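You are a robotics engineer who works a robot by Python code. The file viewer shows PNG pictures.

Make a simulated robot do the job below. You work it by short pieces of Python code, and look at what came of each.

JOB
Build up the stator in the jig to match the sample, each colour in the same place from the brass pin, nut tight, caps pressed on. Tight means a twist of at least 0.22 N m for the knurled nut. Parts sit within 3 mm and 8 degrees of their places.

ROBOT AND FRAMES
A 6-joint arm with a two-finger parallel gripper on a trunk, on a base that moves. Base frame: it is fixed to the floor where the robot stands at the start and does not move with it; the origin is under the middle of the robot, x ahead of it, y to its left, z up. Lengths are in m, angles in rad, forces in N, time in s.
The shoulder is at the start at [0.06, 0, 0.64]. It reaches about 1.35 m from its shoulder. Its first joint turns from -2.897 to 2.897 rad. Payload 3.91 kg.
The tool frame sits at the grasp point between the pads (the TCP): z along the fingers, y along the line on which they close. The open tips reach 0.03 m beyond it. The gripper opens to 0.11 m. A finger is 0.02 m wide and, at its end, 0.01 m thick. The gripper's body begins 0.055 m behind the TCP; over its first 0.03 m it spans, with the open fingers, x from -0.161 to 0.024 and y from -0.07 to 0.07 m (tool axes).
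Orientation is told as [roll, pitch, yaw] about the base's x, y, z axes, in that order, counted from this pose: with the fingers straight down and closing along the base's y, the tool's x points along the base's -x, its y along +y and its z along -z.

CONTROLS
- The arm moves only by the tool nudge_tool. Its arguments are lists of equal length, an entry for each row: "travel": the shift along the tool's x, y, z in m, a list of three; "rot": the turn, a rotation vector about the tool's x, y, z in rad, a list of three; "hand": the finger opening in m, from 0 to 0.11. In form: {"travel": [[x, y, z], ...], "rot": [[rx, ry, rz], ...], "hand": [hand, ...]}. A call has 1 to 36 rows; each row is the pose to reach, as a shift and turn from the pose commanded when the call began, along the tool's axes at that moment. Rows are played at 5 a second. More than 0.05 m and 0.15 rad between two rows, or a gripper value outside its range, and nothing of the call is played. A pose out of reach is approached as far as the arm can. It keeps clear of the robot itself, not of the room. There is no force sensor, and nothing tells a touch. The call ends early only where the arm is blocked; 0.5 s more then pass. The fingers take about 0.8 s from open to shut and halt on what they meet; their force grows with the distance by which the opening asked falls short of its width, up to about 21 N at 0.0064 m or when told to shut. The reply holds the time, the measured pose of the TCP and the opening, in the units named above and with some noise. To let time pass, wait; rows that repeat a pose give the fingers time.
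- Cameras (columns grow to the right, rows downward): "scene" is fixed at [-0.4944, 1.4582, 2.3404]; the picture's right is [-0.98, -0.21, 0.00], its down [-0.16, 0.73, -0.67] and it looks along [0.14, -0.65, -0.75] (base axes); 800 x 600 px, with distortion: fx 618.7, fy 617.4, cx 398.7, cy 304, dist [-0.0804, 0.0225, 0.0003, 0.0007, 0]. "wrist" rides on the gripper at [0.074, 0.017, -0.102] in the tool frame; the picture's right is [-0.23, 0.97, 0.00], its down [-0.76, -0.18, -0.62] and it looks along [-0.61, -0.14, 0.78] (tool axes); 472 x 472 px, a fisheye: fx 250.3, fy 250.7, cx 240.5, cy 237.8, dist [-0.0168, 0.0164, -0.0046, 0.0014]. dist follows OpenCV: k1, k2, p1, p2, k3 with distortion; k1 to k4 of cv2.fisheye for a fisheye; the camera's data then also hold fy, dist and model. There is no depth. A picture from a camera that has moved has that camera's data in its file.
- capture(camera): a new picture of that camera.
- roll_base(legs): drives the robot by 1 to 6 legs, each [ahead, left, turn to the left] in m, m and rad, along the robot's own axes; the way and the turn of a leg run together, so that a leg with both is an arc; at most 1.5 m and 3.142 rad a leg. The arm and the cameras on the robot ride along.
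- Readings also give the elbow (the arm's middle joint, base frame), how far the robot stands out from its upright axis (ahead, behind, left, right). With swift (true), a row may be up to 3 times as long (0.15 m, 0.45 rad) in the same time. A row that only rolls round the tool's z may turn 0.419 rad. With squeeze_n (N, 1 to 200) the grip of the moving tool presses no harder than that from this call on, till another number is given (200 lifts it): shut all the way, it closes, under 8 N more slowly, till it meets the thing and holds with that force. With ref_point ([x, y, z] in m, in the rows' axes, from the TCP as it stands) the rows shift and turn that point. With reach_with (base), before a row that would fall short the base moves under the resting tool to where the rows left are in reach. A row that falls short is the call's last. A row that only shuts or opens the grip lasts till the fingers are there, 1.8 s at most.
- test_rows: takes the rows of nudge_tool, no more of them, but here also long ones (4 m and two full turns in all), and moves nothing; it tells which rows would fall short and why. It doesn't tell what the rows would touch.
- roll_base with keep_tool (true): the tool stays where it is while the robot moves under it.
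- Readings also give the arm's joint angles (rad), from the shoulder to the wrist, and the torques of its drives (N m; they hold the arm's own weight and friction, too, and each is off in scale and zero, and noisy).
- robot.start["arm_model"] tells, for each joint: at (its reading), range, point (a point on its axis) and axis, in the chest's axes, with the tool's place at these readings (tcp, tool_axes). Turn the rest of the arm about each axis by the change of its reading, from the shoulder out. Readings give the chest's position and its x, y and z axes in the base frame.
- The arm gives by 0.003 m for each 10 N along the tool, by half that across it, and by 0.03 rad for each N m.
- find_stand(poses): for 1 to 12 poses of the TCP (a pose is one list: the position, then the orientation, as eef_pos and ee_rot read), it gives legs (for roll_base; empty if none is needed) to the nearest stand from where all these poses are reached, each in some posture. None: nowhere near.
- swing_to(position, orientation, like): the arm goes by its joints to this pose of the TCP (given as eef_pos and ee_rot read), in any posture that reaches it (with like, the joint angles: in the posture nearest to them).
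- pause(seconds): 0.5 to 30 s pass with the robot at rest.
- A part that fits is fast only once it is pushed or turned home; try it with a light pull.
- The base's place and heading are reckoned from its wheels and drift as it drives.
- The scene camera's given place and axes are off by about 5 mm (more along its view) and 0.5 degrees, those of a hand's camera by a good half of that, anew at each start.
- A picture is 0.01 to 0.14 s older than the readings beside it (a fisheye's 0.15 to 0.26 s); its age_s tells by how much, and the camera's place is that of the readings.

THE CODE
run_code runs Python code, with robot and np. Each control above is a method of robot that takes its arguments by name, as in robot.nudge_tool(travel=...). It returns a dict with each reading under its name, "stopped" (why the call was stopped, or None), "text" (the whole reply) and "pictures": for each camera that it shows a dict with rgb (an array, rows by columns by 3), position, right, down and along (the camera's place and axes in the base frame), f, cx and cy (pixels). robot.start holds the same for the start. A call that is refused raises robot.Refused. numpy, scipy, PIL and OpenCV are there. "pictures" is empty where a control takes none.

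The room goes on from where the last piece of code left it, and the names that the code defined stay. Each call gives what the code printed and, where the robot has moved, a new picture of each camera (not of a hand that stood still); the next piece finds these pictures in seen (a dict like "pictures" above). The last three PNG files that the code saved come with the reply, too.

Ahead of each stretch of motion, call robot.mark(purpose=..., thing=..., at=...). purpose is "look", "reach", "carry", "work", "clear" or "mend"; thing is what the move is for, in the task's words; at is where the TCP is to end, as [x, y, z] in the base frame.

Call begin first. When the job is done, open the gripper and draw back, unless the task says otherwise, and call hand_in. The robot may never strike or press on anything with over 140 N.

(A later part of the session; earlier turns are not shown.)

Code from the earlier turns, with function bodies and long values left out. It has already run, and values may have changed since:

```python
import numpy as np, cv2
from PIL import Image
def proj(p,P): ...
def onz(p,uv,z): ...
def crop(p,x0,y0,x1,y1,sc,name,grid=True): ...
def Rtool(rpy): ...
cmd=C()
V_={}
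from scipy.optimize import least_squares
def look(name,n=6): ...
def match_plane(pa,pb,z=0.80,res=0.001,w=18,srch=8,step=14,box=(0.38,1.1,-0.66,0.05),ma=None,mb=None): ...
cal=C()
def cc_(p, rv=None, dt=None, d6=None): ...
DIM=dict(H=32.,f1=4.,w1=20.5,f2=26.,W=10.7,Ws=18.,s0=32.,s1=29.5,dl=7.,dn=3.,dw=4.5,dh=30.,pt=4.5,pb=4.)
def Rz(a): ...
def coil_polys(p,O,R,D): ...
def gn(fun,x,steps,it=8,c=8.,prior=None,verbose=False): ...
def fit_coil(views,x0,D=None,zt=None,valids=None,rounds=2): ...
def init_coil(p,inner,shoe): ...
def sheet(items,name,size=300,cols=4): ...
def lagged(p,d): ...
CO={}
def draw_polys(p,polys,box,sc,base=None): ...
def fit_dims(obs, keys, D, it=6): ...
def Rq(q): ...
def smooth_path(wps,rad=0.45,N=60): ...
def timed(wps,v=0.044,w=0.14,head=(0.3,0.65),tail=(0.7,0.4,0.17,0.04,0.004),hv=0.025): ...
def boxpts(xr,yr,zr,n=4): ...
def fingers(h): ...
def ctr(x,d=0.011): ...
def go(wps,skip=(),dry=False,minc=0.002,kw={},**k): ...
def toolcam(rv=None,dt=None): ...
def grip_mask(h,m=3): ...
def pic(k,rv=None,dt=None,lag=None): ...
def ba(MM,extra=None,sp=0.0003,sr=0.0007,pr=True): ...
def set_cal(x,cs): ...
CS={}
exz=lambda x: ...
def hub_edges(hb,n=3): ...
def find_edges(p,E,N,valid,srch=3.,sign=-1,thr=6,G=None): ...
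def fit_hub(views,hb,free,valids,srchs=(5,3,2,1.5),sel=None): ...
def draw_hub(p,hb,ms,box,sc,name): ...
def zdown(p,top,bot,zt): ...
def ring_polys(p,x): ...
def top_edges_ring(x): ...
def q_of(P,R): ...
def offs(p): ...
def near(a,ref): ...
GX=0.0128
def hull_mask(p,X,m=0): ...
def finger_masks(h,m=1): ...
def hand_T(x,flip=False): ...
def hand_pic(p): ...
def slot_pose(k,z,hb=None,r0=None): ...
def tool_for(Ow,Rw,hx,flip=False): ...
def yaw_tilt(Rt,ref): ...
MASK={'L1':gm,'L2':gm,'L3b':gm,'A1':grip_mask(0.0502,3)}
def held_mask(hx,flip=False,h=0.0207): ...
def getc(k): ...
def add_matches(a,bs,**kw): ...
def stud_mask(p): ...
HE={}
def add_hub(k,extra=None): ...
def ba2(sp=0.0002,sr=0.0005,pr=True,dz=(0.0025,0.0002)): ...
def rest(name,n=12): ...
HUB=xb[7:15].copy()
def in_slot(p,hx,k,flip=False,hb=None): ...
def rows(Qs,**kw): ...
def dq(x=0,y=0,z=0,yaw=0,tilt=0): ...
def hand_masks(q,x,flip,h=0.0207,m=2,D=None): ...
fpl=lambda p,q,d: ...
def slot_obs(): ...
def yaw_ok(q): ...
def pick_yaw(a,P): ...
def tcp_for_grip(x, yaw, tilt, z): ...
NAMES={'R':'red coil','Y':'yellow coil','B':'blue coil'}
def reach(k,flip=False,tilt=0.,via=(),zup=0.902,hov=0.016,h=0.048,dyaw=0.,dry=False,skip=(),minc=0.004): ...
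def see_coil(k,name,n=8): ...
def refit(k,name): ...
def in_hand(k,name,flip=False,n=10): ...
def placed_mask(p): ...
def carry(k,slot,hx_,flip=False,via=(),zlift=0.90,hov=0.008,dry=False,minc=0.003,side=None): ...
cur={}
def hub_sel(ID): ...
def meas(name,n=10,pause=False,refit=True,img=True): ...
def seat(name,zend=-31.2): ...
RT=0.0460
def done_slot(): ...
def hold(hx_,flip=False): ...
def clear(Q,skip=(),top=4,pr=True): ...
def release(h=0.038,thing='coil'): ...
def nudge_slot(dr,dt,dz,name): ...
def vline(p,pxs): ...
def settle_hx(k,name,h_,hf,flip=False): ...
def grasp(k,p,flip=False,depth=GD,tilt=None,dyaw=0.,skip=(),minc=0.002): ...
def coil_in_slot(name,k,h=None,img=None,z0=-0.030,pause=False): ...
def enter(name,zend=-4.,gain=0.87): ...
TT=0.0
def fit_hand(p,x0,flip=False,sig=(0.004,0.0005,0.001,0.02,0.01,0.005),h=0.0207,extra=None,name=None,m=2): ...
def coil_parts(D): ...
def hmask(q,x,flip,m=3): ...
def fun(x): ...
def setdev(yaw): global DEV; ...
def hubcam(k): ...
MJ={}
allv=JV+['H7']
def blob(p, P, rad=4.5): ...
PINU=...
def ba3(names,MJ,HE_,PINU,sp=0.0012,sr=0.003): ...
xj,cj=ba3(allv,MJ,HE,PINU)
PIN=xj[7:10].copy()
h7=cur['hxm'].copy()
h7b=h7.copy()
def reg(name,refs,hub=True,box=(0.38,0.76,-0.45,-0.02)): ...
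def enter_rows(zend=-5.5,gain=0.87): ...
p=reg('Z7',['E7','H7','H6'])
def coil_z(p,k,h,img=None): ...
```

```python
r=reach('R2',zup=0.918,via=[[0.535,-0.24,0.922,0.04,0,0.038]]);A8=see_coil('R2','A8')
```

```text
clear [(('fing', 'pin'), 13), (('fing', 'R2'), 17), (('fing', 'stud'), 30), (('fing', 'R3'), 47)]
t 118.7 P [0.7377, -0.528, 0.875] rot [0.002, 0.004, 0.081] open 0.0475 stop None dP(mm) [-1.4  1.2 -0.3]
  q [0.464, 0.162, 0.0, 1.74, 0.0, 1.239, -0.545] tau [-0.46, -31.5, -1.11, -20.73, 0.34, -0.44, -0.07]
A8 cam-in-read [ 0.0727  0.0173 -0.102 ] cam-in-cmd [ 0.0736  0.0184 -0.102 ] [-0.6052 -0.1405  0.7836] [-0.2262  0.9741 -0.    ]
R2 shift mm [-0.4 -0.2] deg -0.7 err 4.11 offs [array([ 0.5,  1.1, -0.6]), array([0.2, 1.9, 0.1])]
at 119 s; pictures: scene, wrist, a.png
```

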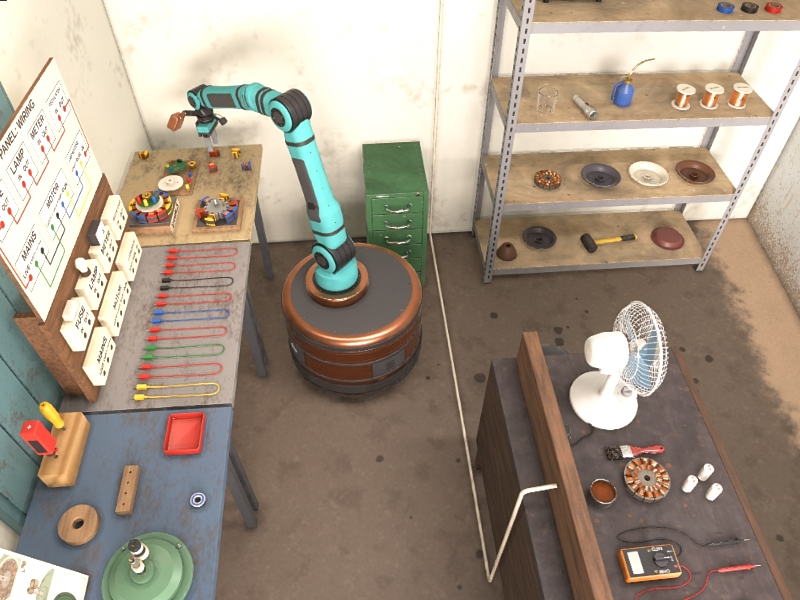

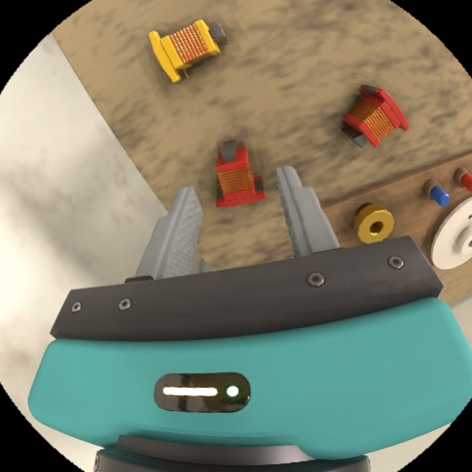

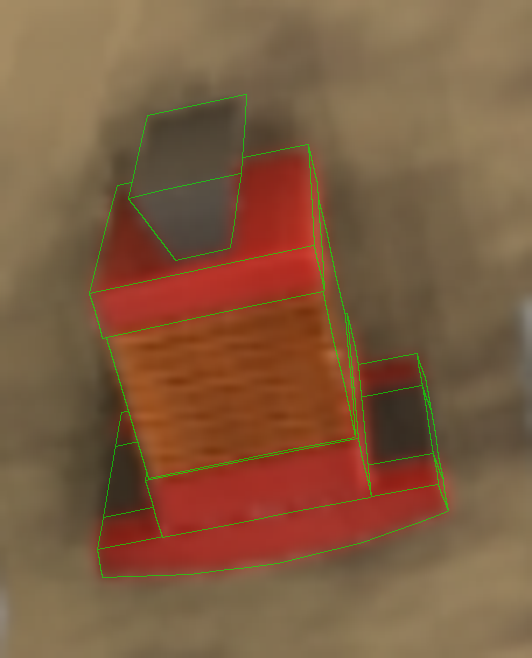

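```python
refit('R3','A8');refit('Y3','A8')
r=grasp('R2',A8,depth=0.0085);h_,hf=in_hand('R2','G8');hx=settle_hx('R2','G8',h_,hf)
assert abs(r['opening']-0.0205)<0.001
setdev(HUB[3]+8*np.pi/6)
r=carry('R2',8,hx,zlift=0.905);meas('H8',pause=True);
```

```text
R3 shift [ 0.6 -0.9] 132.6 4.9 u 0.5542
Y3 shift [ 0.9 -0. ] -76.2 5.3 u 0.4665
clear [(('fing', 'table'), 21), (('fing', 'R3'), 43), (('fing', 'Y3'), 56), (('fing', 'nut'), 57)]
t 120.6 P [0.7374, -0.5284, 0.8492] rot [0.007, 0.003, 0.073] open 0.0203 stop None dP(mm) [-0.8  2.1 -0.7]
  q [0.468, 0.173, 0.0, 1.773, 0.003, 1.197, -0.539] tau [0.58, -31.33, -1.93, -19.56, 0.29, 0.01, -0.12]
G8 cam-in-read [ 0.073   0.0174 -0.103 ] cam-in-cmd [ 0.0734  0.0185 -0.1026] [-0.6044 -0.1352  0.7851] [-0.2227  0.9749 -0.0036]
expected [ 0.   0.5 20.4 -0.  -7.   0. ] 
fit [-0.1  0.7 20.5 -2.4 -9.  -0.6] 4.8 free z [ -1.8   0.3  23.3  -3.  -11.   -0.3] free pitch [ -0.1   0.7  20.5 -12.8 -10.7  -2. ]
zcmd 21.5 use [-1.   0.5 21.9 -0.  -7.9 -0.3]
clear [(('held', 'hub'), 7), (('held', 'slot9'), 7), (('held', 'slot7'), 8), (('fing', 'table'), 21)]
t 125.8 P [0.5309, -0.209, 0.9121] rot [0.0, 0.002, -2.066] open 0.0203 stop None dP(mm) [-2.  2.  2.]
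  q [-0.04, -0.319, 0.0, 2.157, 0.0, 1.3, 2.11] tau [0.16, -3.39, -1.99, -21.09, 0.03, -0.11, -0.1]
H8 cam-in-read [ 0.0737  0.0171 -0.1031] cam-in-cmd [ 0.0749  0.0149 -0.1033] [-0.6074 -0.1378  0.7823] [-0.2217  0.9751 -0.0004]
   hub [-0.87 -0.39 -0.17 -0.28] 121 0.14 hand [-0.7  0.5 21.8 -2.4 -6.7 -0.1] 6.1 
   SLOT r,t,z [46.4  -0.5   8.51] rot [ 0.3 -2.6  4.8] dev [-0.78  1.78  1.13]
at 126 s; pictures: scene, wrist, a.png, b.png
```

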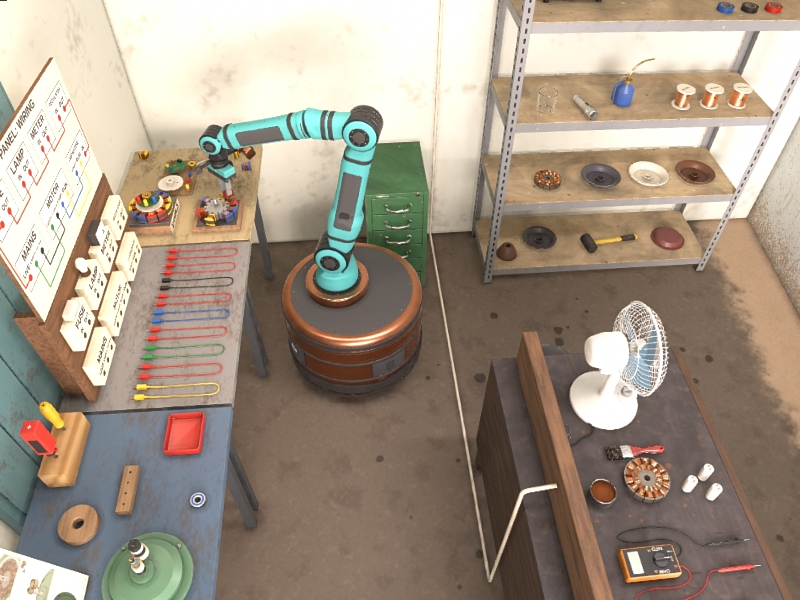

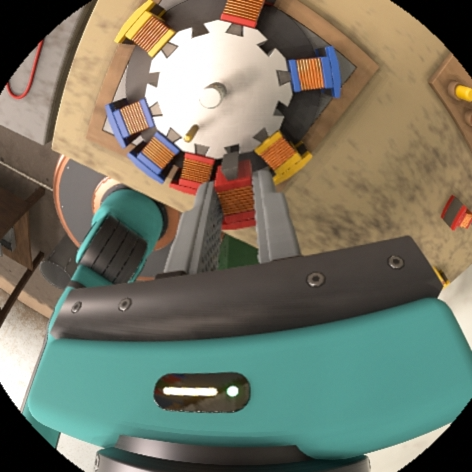

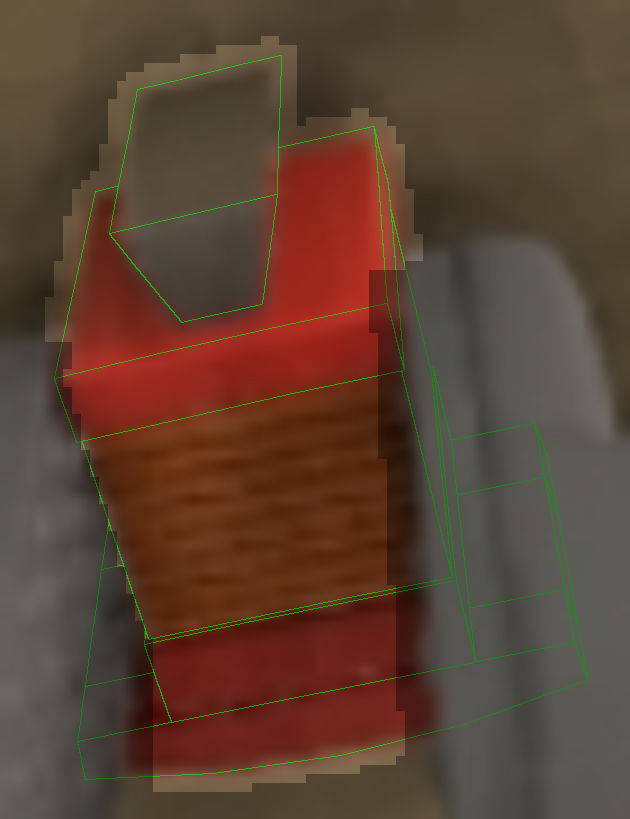

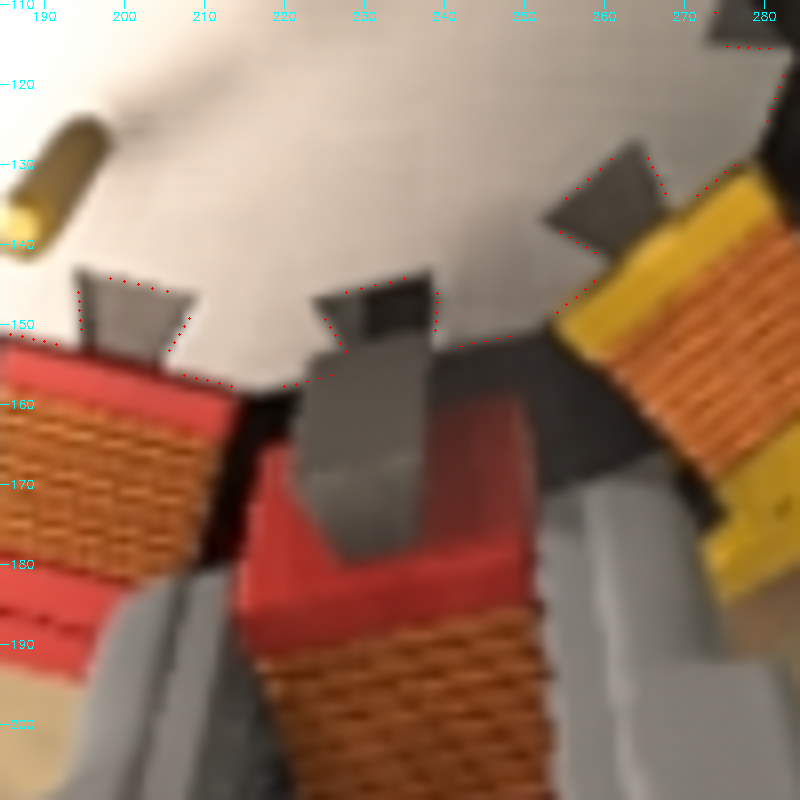

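```python
def enter(name,zend=-5.5,gain=0.87):
    enter_rows(zend,gain);meas(name,refit=False);ok=cur['pos'][2]<-3.3;print('IN' if ok else 'NOT IN');return ok
def tips_above():
    # height of the lowest finger corner over the coil's bottom
    O,R=hand_T(cur['hx'],cur['flip']);return min(((np.array([sx*0.01,0,0.03])-O)@R)[2] for sx in(1,-1))*1000
def finish_between(n):
    zend=1.4-tips_above();print('zend',zend);seat('S',zend);release(h=0.030,thing=NAMES[cur['k'][0]]);done_slot()
    nm='Z%d'%n;P_=look(nm,10);MASK[nm]=grip_mask(0.03,3);p=cc_(P_);v=MASK[nm]&stud_mask(p)
    hb,res,ms=fit_hub([p],HUB,[0,1],[v],srchs=(3,2),sel=hub_sel);hb,res,ms=fit_hub([p],hb,[0,1,2,3],[v],srchs=(2,1.5),sel=hub_sel);P_['hb']=hb;P_['ms']=ms[0]
    coil_z(hubcam(nm),cur['slot'],0.03,'a.png')
if enter('E8'): finish_between(8)
```

```text
corr mm [0.5489 0.1029 0.    ]
t 128.0 P [0.5313, -0.2086, 0.8957] rot [0.002, 0.002, -2.066] open 0.0203 stop None dP(mm) [-2.2  2.3 -0.3]
  q [-0.04, -0.314, 0.0, 2.18, 0.0, 1.271, 2.11] tau [-0.38, -5.28, -2.09, -19.21, 0.37, 0.45, -0.09]
E8 cam-in-read [ 0.0732  0.0201 -0.1039] cam-in-cmd [ 0.0742  0.0164 -0.1038] [-0.6073 -0.1346  0.783 ] [-0.2222  0.975  -0.0048]
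   hub [ 1.16 -1.07 -0.68  0.4 ] 119 0.2 hand [-0.7  0.5 21.8 -2.4 -6.7 -0.1] 0 
   SLOT r,t,z [47.19 -0.04 -4.66] rot [ 4.8 -2.6  3.6] dev [-1.48  0.87  1.96]
IN
zend -20.410175215282454
t 129.2 P [0.5319, -0.2101, 0.8819] rot [0.0, 0.002, -2.066] open 0.0203 stop None dP(mm) [-1.6  0.8  0.5]
  q [-0.038, -0.307, 0.0, 2.203, 0.0, 1.243, 2.108] tau [-0.81, -4.72, -2.54, -19.56, 0.05, 0.0, -0.11]
t 129.8 P [0.5317, -0.2103, 0.8818] rot [0.002, 0.001, -2.075] open 0.0302 stop None dP(mm) [-1.8  0.6  0.4]
  q [-0.038, -0.305, 0.0, 2.203, 0.0, 1.243, 2.115] tau [-1.45, -4.29, -1.36, -21.11, 0.02, 0.02, -0.13]
Z8 cam-in-read [ 0.0746  0.0171 -0.1027] cam-in-cmd [ 0.0741  0.0153 -0.1032] [-0.6047 -0.1423  0.7836] [-0.2298  0.9732 -0.0007]
at 130 s; pictures: scene, wrist, b.png, a.png
```

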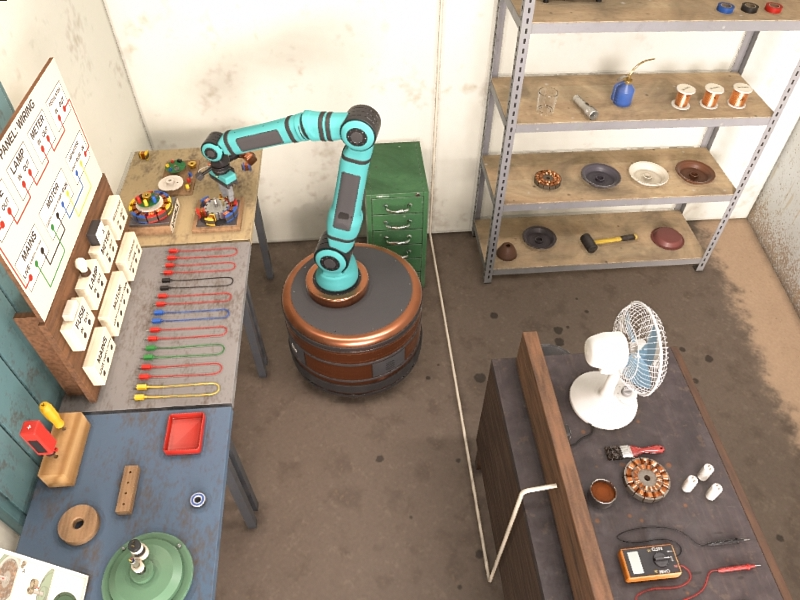

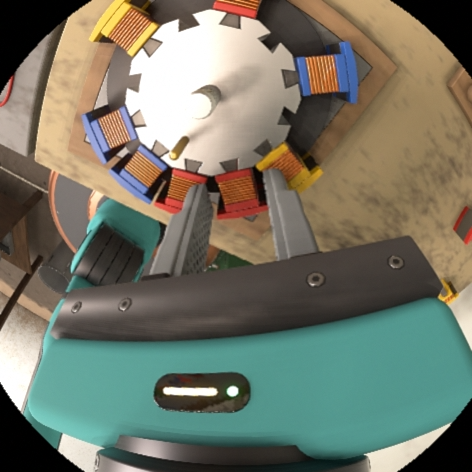

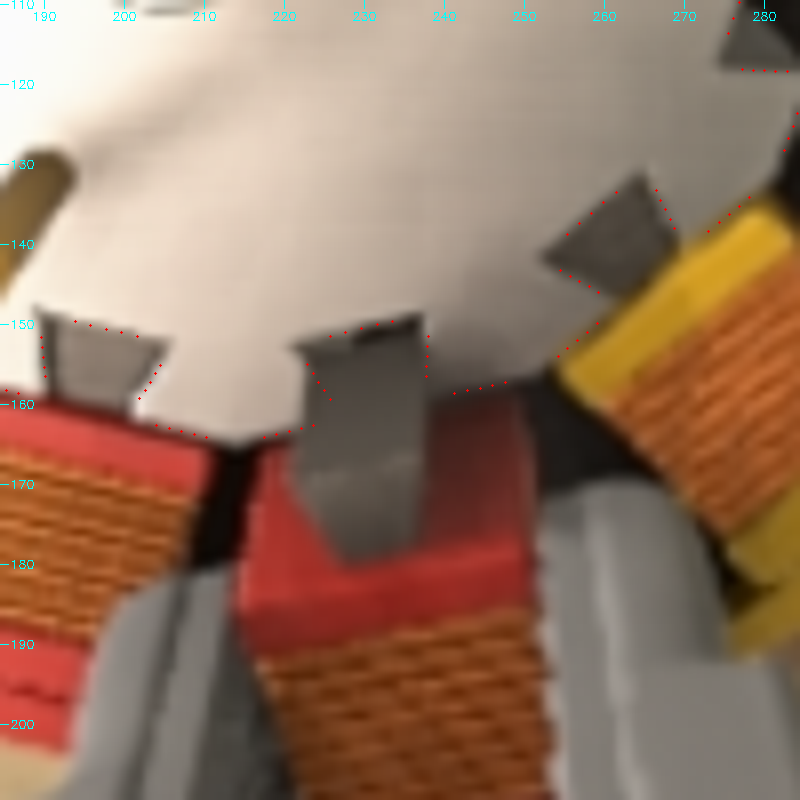

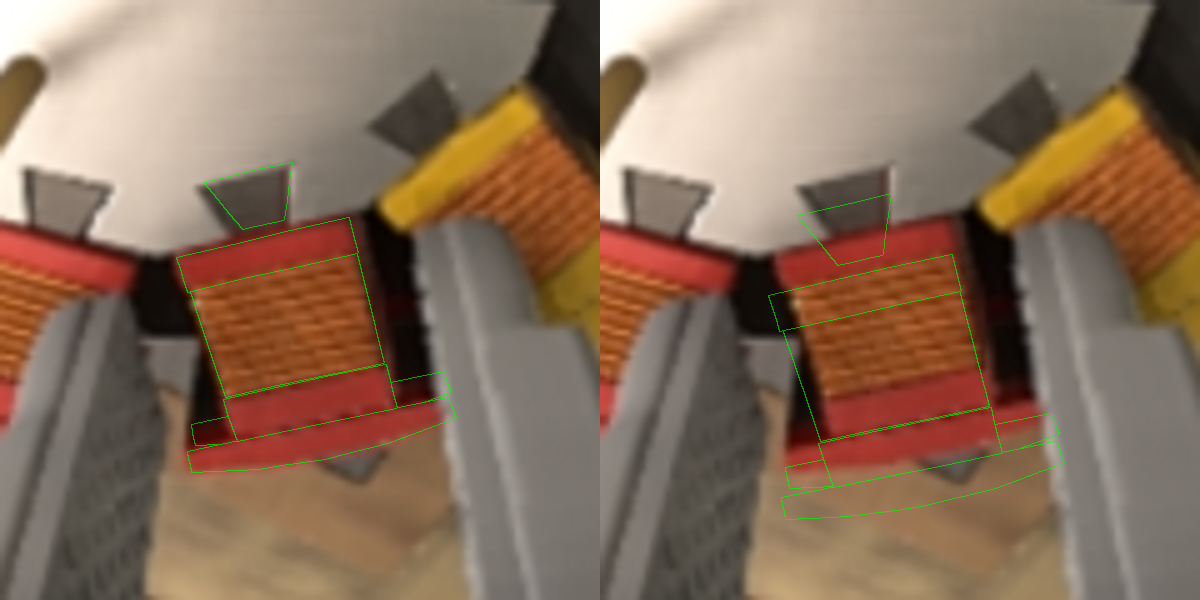

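```python
RT=0.0462
GOFF=0.0
def tcp_for_grip(x,yaw,tilt,z):
    return np.r_[ctr(x,GX-GOFF),z]-Rtool([0,tilt,yaw])@np.array([0,0,0.023])
GOFF=0.002;TL=np.radians(23)
P=tcp_for_grip(CO['Y1'],CO['Y1'][2],TL,cal.zt+0.03-0.0075+0.007);clear([[*P,CO['Y1'][2],TL,0.048]],('Y1',),top=6)
r=reach('Y1',tilt=TL,zup=0.915,hov=0.018,via=[[0.93,-0.43,0.925,-2.80,TL,0.046]],minc=0.008);A9=see_coil('Y1','A9')
```

```text
clear [(('cam', 'wall'), 19), (('box', 'green'), 19), (('fing', 'table'), 19), (('fing', 'wall'), 45), (('box', 'table'), 50), (('body', 'wall'), 61)]
clear [(('fing', 'Y1'), 16), (('cam', 'wall'), 19), (('fing', 'pin'), 26), (('box', 'green'), 37)]
t 134.6 P [1.0292, -0.4534, 0.8746] rot [0.004, 0.399, -2.931] open 0.0476 stop None dP(mm) [-1.2  2.1 -0.9]
  q [0.291, 0.463, 0.0, 1.34, 0.222, 0.99, 2.552] tau [-0.26, -49.33, -1.74, -21.91, 0.34, -0.4, -0.03]
A9 cam-in-read [ 0.0745  0.0171 -0.1046] cam-in-cmd [ 0.0738  0.0144 -0.1039] [-0.6086 -0.1372  0.7815] [-0.223   0.9748 -0.0025]
Y1 shift mm [-0.5  1. ] deg 0.7 err 4.57 offs [array([-1.9,  2.2,  1.2]), array([-3.5,  1.3,  2.4])]
at 135 s; pictures: scene, wrist, a.png
```

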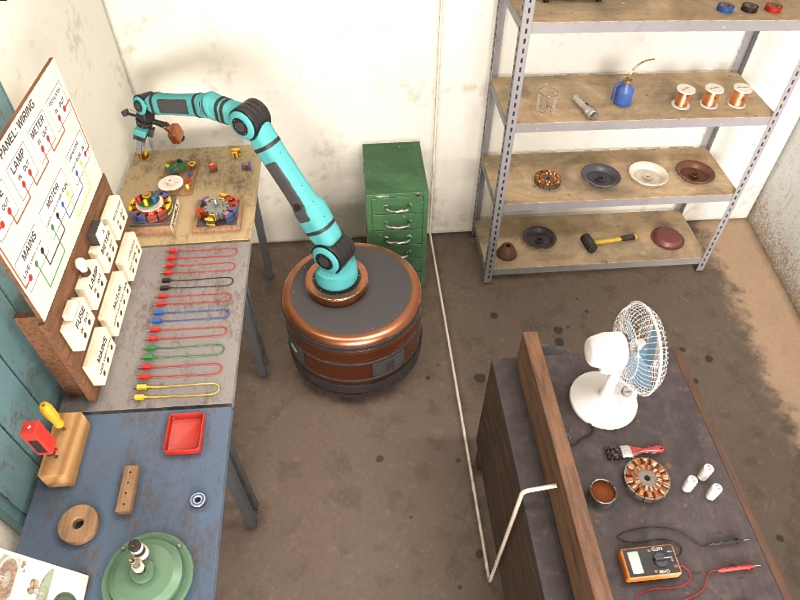

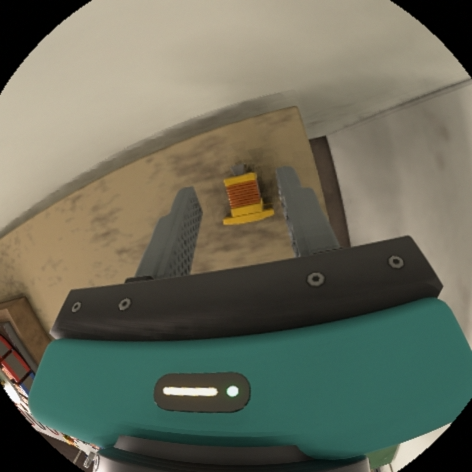

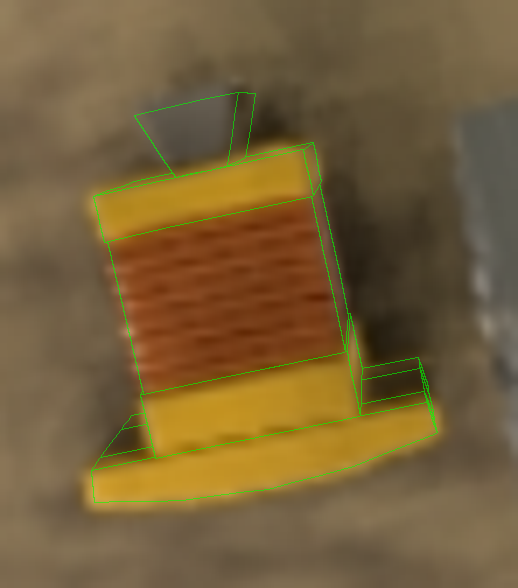

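```python
r=grasp('Y1',A9,depth=0.0075,minc=0.008);h_,hf=in_hand('Y1','G9');hx=settle_hx('Y1','G9',h_,hf)
assert abs(r['opening']-0.0205)<0.001
GOFF=0.0;setdev(HUB[3]+10*np.pi/6)
r=carry('Y1',10,hx,zlift=0.915,via=[[0.95,-0.42,0.925,-2.75,TL,0]]);meas('H9',pause=True);
```

```text
clear [(('cam', 'wall'), 18), (('fing', 'table'), 19), (('box', 'green'), 22), (('fing', 'wall'), 45)]
t 136.5 P [1.0322, -0.4541, 0.8488] rot [0.0, 0.397, -2.923] open 0.0207 stop None dP(mm) [ 0.4  2.6 -0.3]
  q [0.293, 0.476, 0.0, 1.367, 0.234, 0.955, 2.529] tau [-0.66, -48.4, -1.94, -21.83, 0.17, -0.63, -0.15]
G9 cam-in-read [ 0.074  0.017 -0.103] cam-in-cmd [ 0.0753  0.0145 -0.1021] [-0.6114 -0.1397  0.7789] [-0.2261  0.9741 -0.0028]
expected [  -2.7    0.5   20.4 -401.4   -7.     0. ] 
fit [  -0.6    0.6   20.4 -401.6   -7.6   -0. ] 4.2 free z [  -0.9    0.6   20.8 -400.9   -7.6   -0.1] free pitch [  -0.7    0.6   20.5 -371.6   -7.2    0. ]
zcmd 22.0 use [  -1.1    0.5   21.4 -401.4   -6.5    0. ]
clear [(('held', 'hub'), 8), (('held', 'slot9'), 8), (('held', 'slot11'), 9), (('cam', 'wall'), 18)]
t 141.6 P [0.5927, -0.215, 0.9083] rot [0.0, 0.402, -1.02] open 0.0207 stop None dP(mm) [-1.1  1.8 -0. ]
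  q [0.115, -0.127, 0.0, 2.03, 0.314, 1.496, 0.845] tau [-0.04, -15.42, -0.72, -21.27, 0.58, 0.16, -0.13]
H9 cam-in-read [ 0.0733  0.0178 -0.1035] cam-in-cmd [ 0.0749  0.0175 -0.1023] [-0.6076 -0.1408  0.7817] [-0.2246  0.9744  0.0009]
   hub [-0.74 -0.37  0.25  2.87] 107 0.1 hand [  -1.1    0.    21.4 -400.4   -5.9   -0. ] 6.9 
   SLOT r,t,z [46.71 -1.81  7.34] rot [-0.5  0.1 -0.4] dev [ 0.59  0.72 -0.06]
at 142 s; pictures: scene, wrist, a.png, b.png
```

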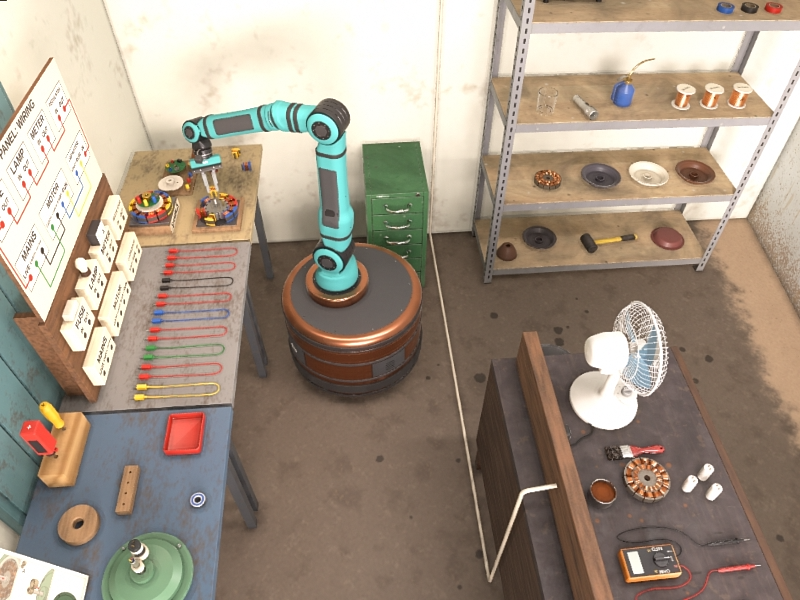

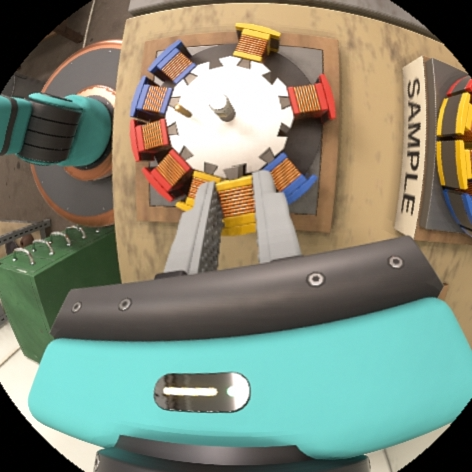

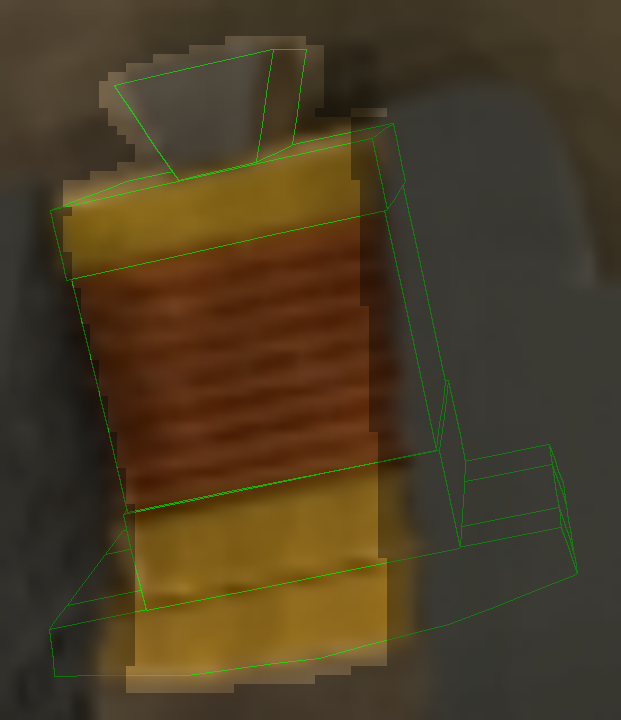

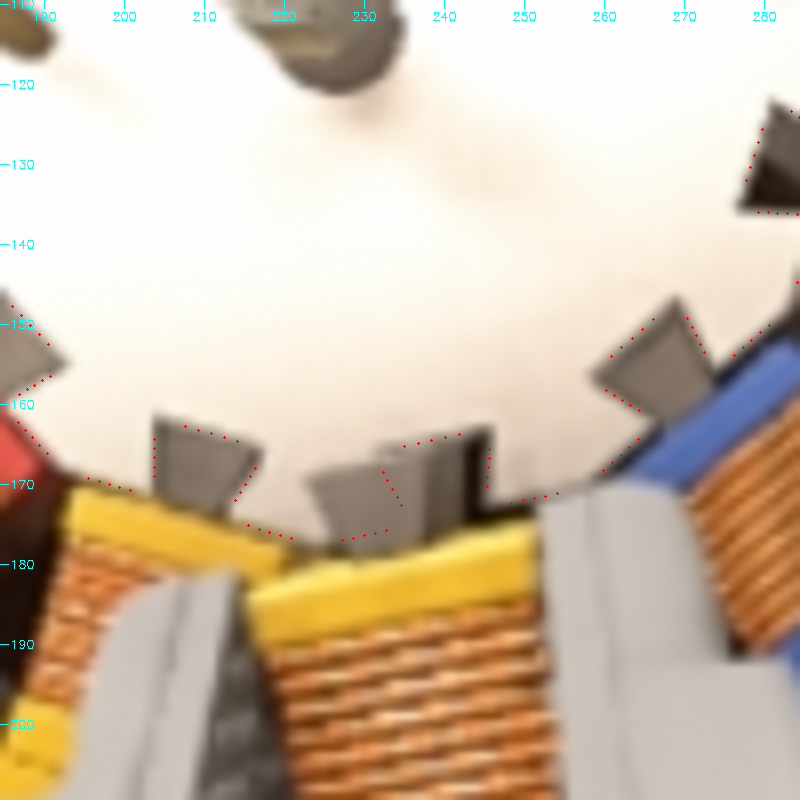

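```python
h9=hx.copy();h9[1]=0.0004;cur['hxm']=h9;cur['pos'],_=in_slot(cc_(V_['H9']),h9,10,False,V_['H9']['hb']);print(cur['pos'])
clear([cmd.q+dq(z=-0.025)],('hub','slot9','slot11'))
if enter('E9'): finish_between(9)
```

```text
[46.7563 -1.4711  7.322 ]
clear [(('fing', 'slot8'), 17), (('held', 'slot8'), 25), (('held', 'stud'), 34), (('fing', 'stud'), 40)]
corr mm [0.835 1.084 0.   ]
t 143.6 P [0.5936, -0.2154, 0.8961] rot [0.002, 0.402, -1.02] open 0.0207 stop None dP(mm) [-1.   0.4  0.6]
  q [0.115, -0.12, 0.0, 2.047, 0.316, 1.471, 0.838] tau [0.2, -15.34, -1.89, -20.3, 0.35, 0.28, -0.24]
E9 cam-in-read [ 0.0746  0.0183 -0.1021] cam-in-cmd [ 0.0756  0.0173 -0.1024] [-0.6085 -0.1406  0.781 ] [-0.2267  0.974  -0.0013]
   hub [-1.25  0.53 -1.92 -1.54] 109 0.11 hand [  -1.1    0.4   21.4 -401.4   -6.5    0. ] 0 
   SLOT r,t,z [46.96 -0.05 -3.01] rot [ 0.4 -2.4  1.9] dev [0.77 0.12 2.46]
NOT IN
at 144 s; pictures: scene, wrist, b.png
```

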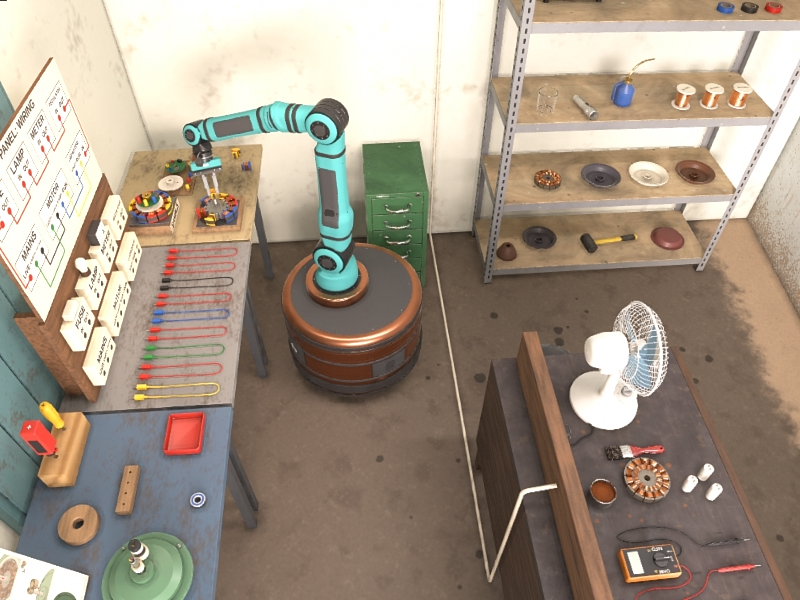

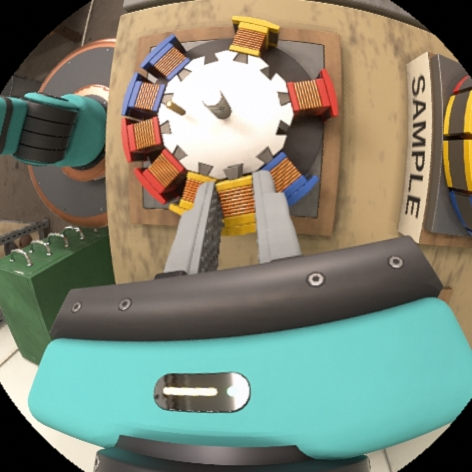

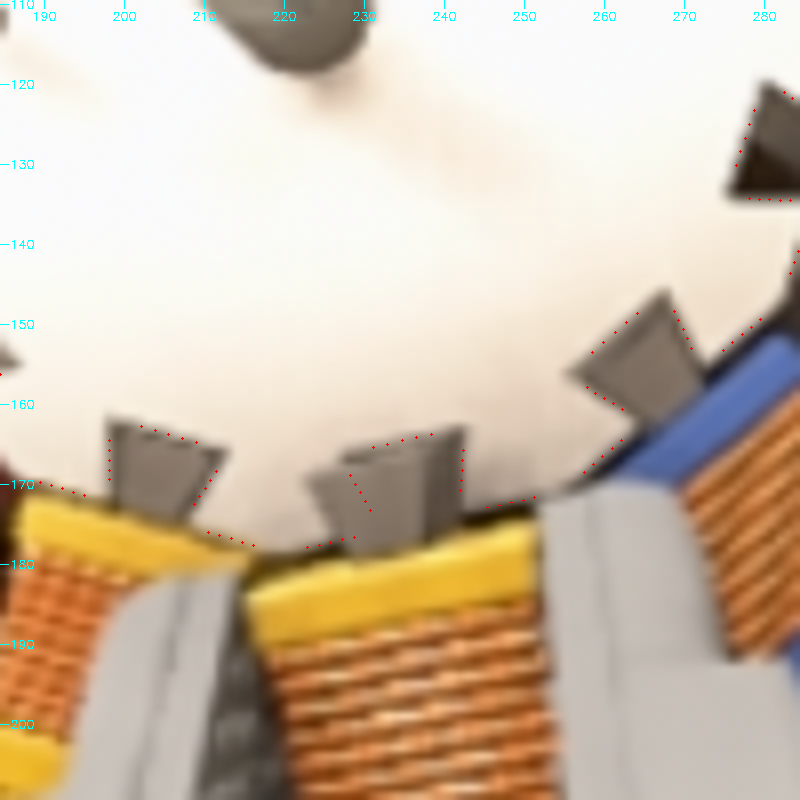

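```python
meas('E9b',pause=True,refit=False)
if cur['pos'][2]<-3.8: finish_between(9)
```

```text
E9b cam-in-read [ 0.0746  0.0183 -0.102 ] cam-in-cmd [ 0.0756  0.0172 -0.1023] [-0.6084 -0.1403  0.7811] [-0.2269  0.9739 -0.0018]
   hub [-0.93  0.56 -0.26 -0.27] 109 0.13 hand [  -1.1    0.4   21.4 -401.4   -6.5    0. ] 0 
   SLOT r,t,z [46.74 -0.4  -4.78] rot [ 0.8 -2.4  0.3] dev [0.38 0.14 0.69]
zend -17.190337584074943
t 145.3 P [0.5942, -0.215, 0.8833] rot [0.002, 0.402, -1.023] open 0.0207 stop None dP(mm) [-0.4  0.8 -0.7]
  q [0.115, -0.115, 0.0, 2.065, 0.318, 1.449, 0.829] tau [-0.32, -15.91, -1.21, -19.07, 0.24, 0.34, -0.11]
t 145.9 P [0.594, -0.2155, 0.8832] rot [0.002, 0.402, -1.023] open 0.0306 stop None dP(mm) [-0.6  0.3 -0.8]
  q [0.115, -0.113, 0.0, 2.065, 0.318, 1.45, 0.829] tau [-1.16, -14.94, -1.38, -20.75, 0.44, 0.31, -0.11]
Z9 cam-in-read [ 0.0751  0.0183 -0.103 ] cam-in-cmd [ 0.0752  0.0176 -0.1021] [-0.6059 -0.1404  0.7831] [-0.2273  0.9738 -0.0013]
at 146 s; pictures: scene, wrist, b.png, a.png
```

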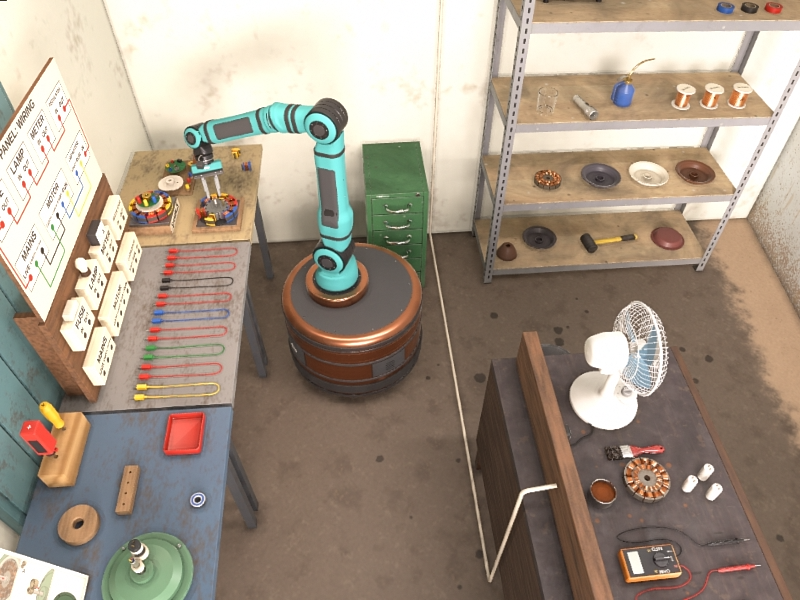

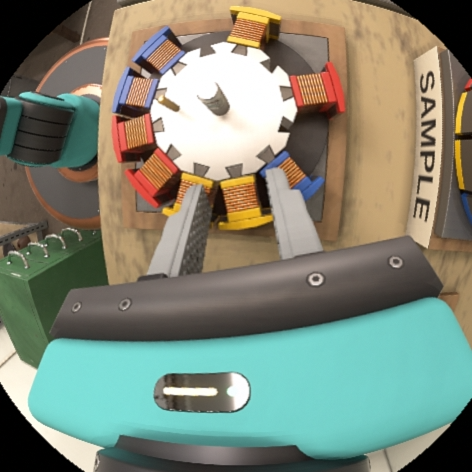

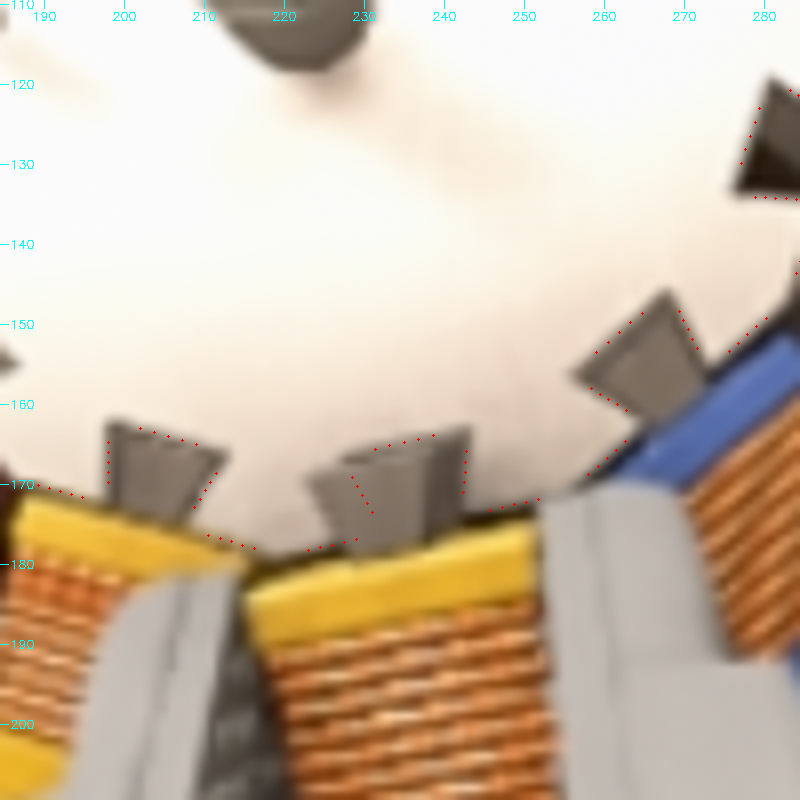

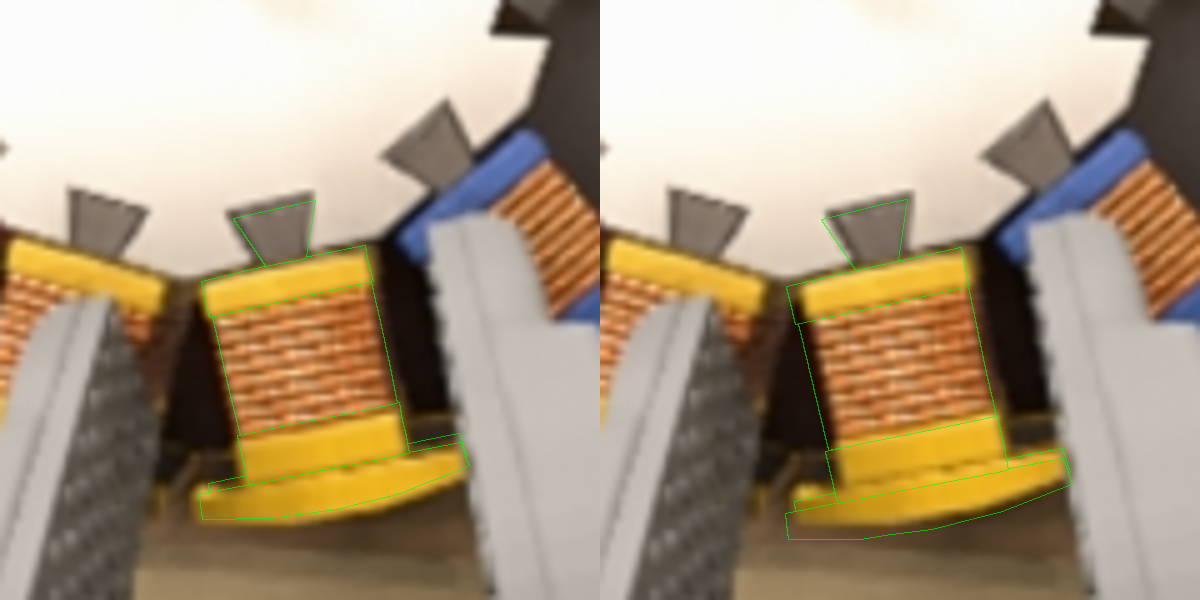

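```python
r=reach('B3',zup=0.91);A10=see_coil('B3','A10')
```

```text
clear [(('fing', 'B3'), 16), (('fing', 'stud'), 41), (('fing', 'table'), 46), (('fing', 'pin'), 50)]
t 150.1 P [0.5674, -0.4632, 0.8754] rot [-0.001, 0.0, -2.739] open 0.0482 stop None dP(mm) [-0.7  1.5  0.1]
  q [0.503, -0.134, 0.0, 2.07, 0.0, 1.204, 2.238] tau [-0.16, -14.64, -1.19, -20.34, -0.02, -0.04, -0.2]
A10 cam-in-read [ 0.0738  0.0187 -0.1029] cam-in-cmd [ 0.0738  0.017  -0.103 ] [-0.607  -0.1406  0.7822] [-0.2254  0.9743  0.0002]
B3 shift mm [ 1.7 -0.9] deg 0.0 err 4.57 offs [array([-0.7,  0. ,  0.6]), array([0.2, 0.4, 0.9])]
at 150 s; pictures: scene, wrist, a.png
```

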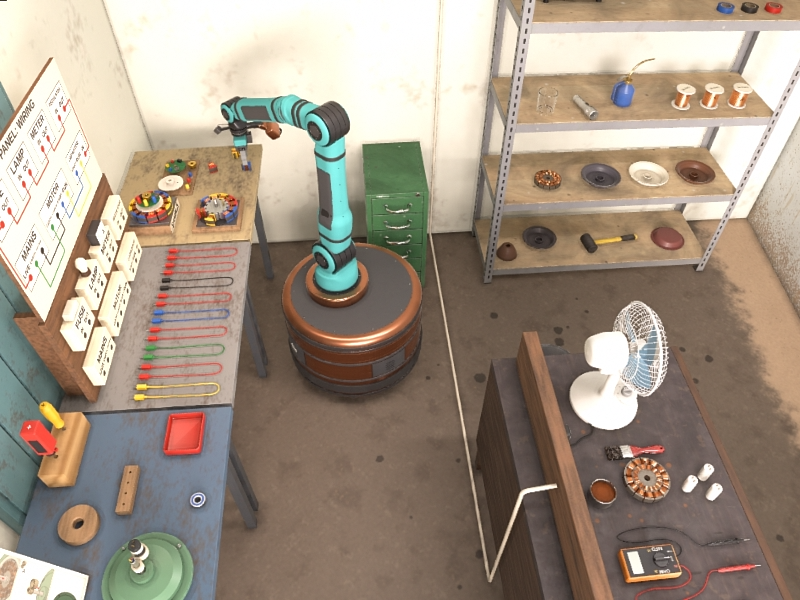

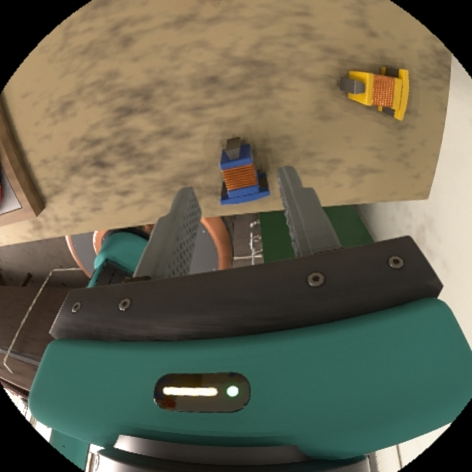

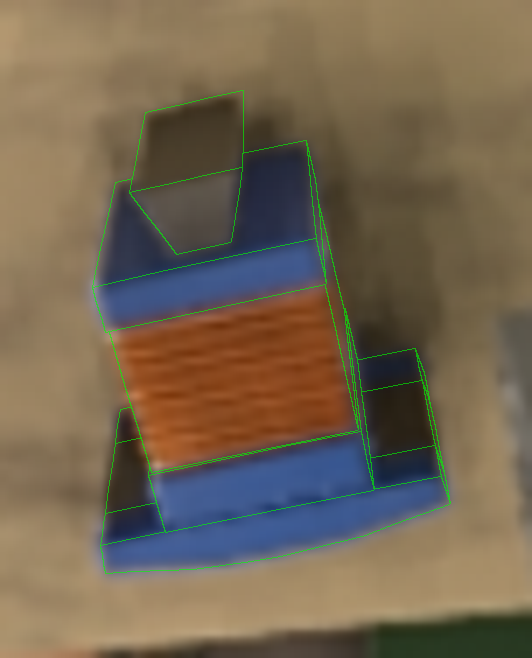

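```python
r=grasp('B3',A10,depth=0.0085);h_,hf=in_hand('B3','G10');hx=settle_hx('B3','G10',h_,hf)
assert abs(r['opening']-0.0205)<0.001
setdev(HUB[3])
r=carry('B3',0,hx,zlift=0.91);meas('H10',pause=True);clear([cmd.q+dq(z=-0.029)],('hub','slot1','slot11'));
```

```text
clear [(('fing', 'table'), 21), (('fing', 'Y3'), 49), (('body', 'B3'), 75), (('body', 'Y3'), 77)]
t 151.9 P [0.5706, -0.4636, 0.8503] rot [-0.001, 0.0, -2.737] open 0.0205 stop None dP(mm) [0.1 2.1 0.4]
  q [0.501, -0.119, 0.0, 2.101, 0.0, 1.155, 2.239] tau [-0.05, -15.5, -2.58, -18.55, 0.09, 0.05, -0.07]
G10 cam-in-read [ 0.0725  0.0179 -0.1041] cam-in-cmd [ 0.0735  0.0158 -0.1045] [-0.6089 -0.1397  0.7809] [-0.2242  0.9745 -0.0005]
expected [ 0.6  0.5 22.9 -0.  -7.   0. ] 
fit [-1.5  0.2 22.8 -2.9 -8.1 -0.3] 4.9 free z [-1.9  0.  23.7 -5.9 -9.5 -0.6] free pitch [ -1.5   0.1  22.8 -22.2  -8.4  -1. ]
zcmd 21.5 use [-1.1  0.3 22.  -0.  -7.3 -0.3]
clear [(('held', 'hub'), 7), (('held', 'slot11'), 7), (('held', 'slot1'), 9), (('fing', 'table'), 21)]
t 157.5 P [0.6155, -0.1593, 0.9104] rot [0.003, 0.004, 0.023] open 0.0205 stop None dP(mm) [-1.1  0.5  0.2]
  q [-0.134, -0.162, 0.0, 2.03, 0.003, 1.276, 0.115] tau [-0.08, -14.1, -1.0, -21.19, 0.21, -0.31, -0.15]
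H10 cam-in-read [ 0.0733  0.0179 -0.1033] cam-in-cmd [ 0.0741  0.018  -0.1034] [-0.6038 -0.1411  0.7845] [-0.2294  0.9733 -0.0016]
   hub [-1.34 -0.44  0.46 -0.52] 107 0.15 hand [-1.   0.3 22.  -0.2 -8.7 -0.6] 5.7 
   SLOT r,t,z [45.12 -1.64  7.69] rot [ 2.9  2.8 -0.3] dev [1.25 1.01 0.28]
clear [(('fing', 'slot10'), 14), (('held', 'slot10'), 23), (('box', 'sample conn2'), 23), (('box', 'sample top'), 29)]
at 158 s; pictures: scene, wrist, a.png, b.png
```

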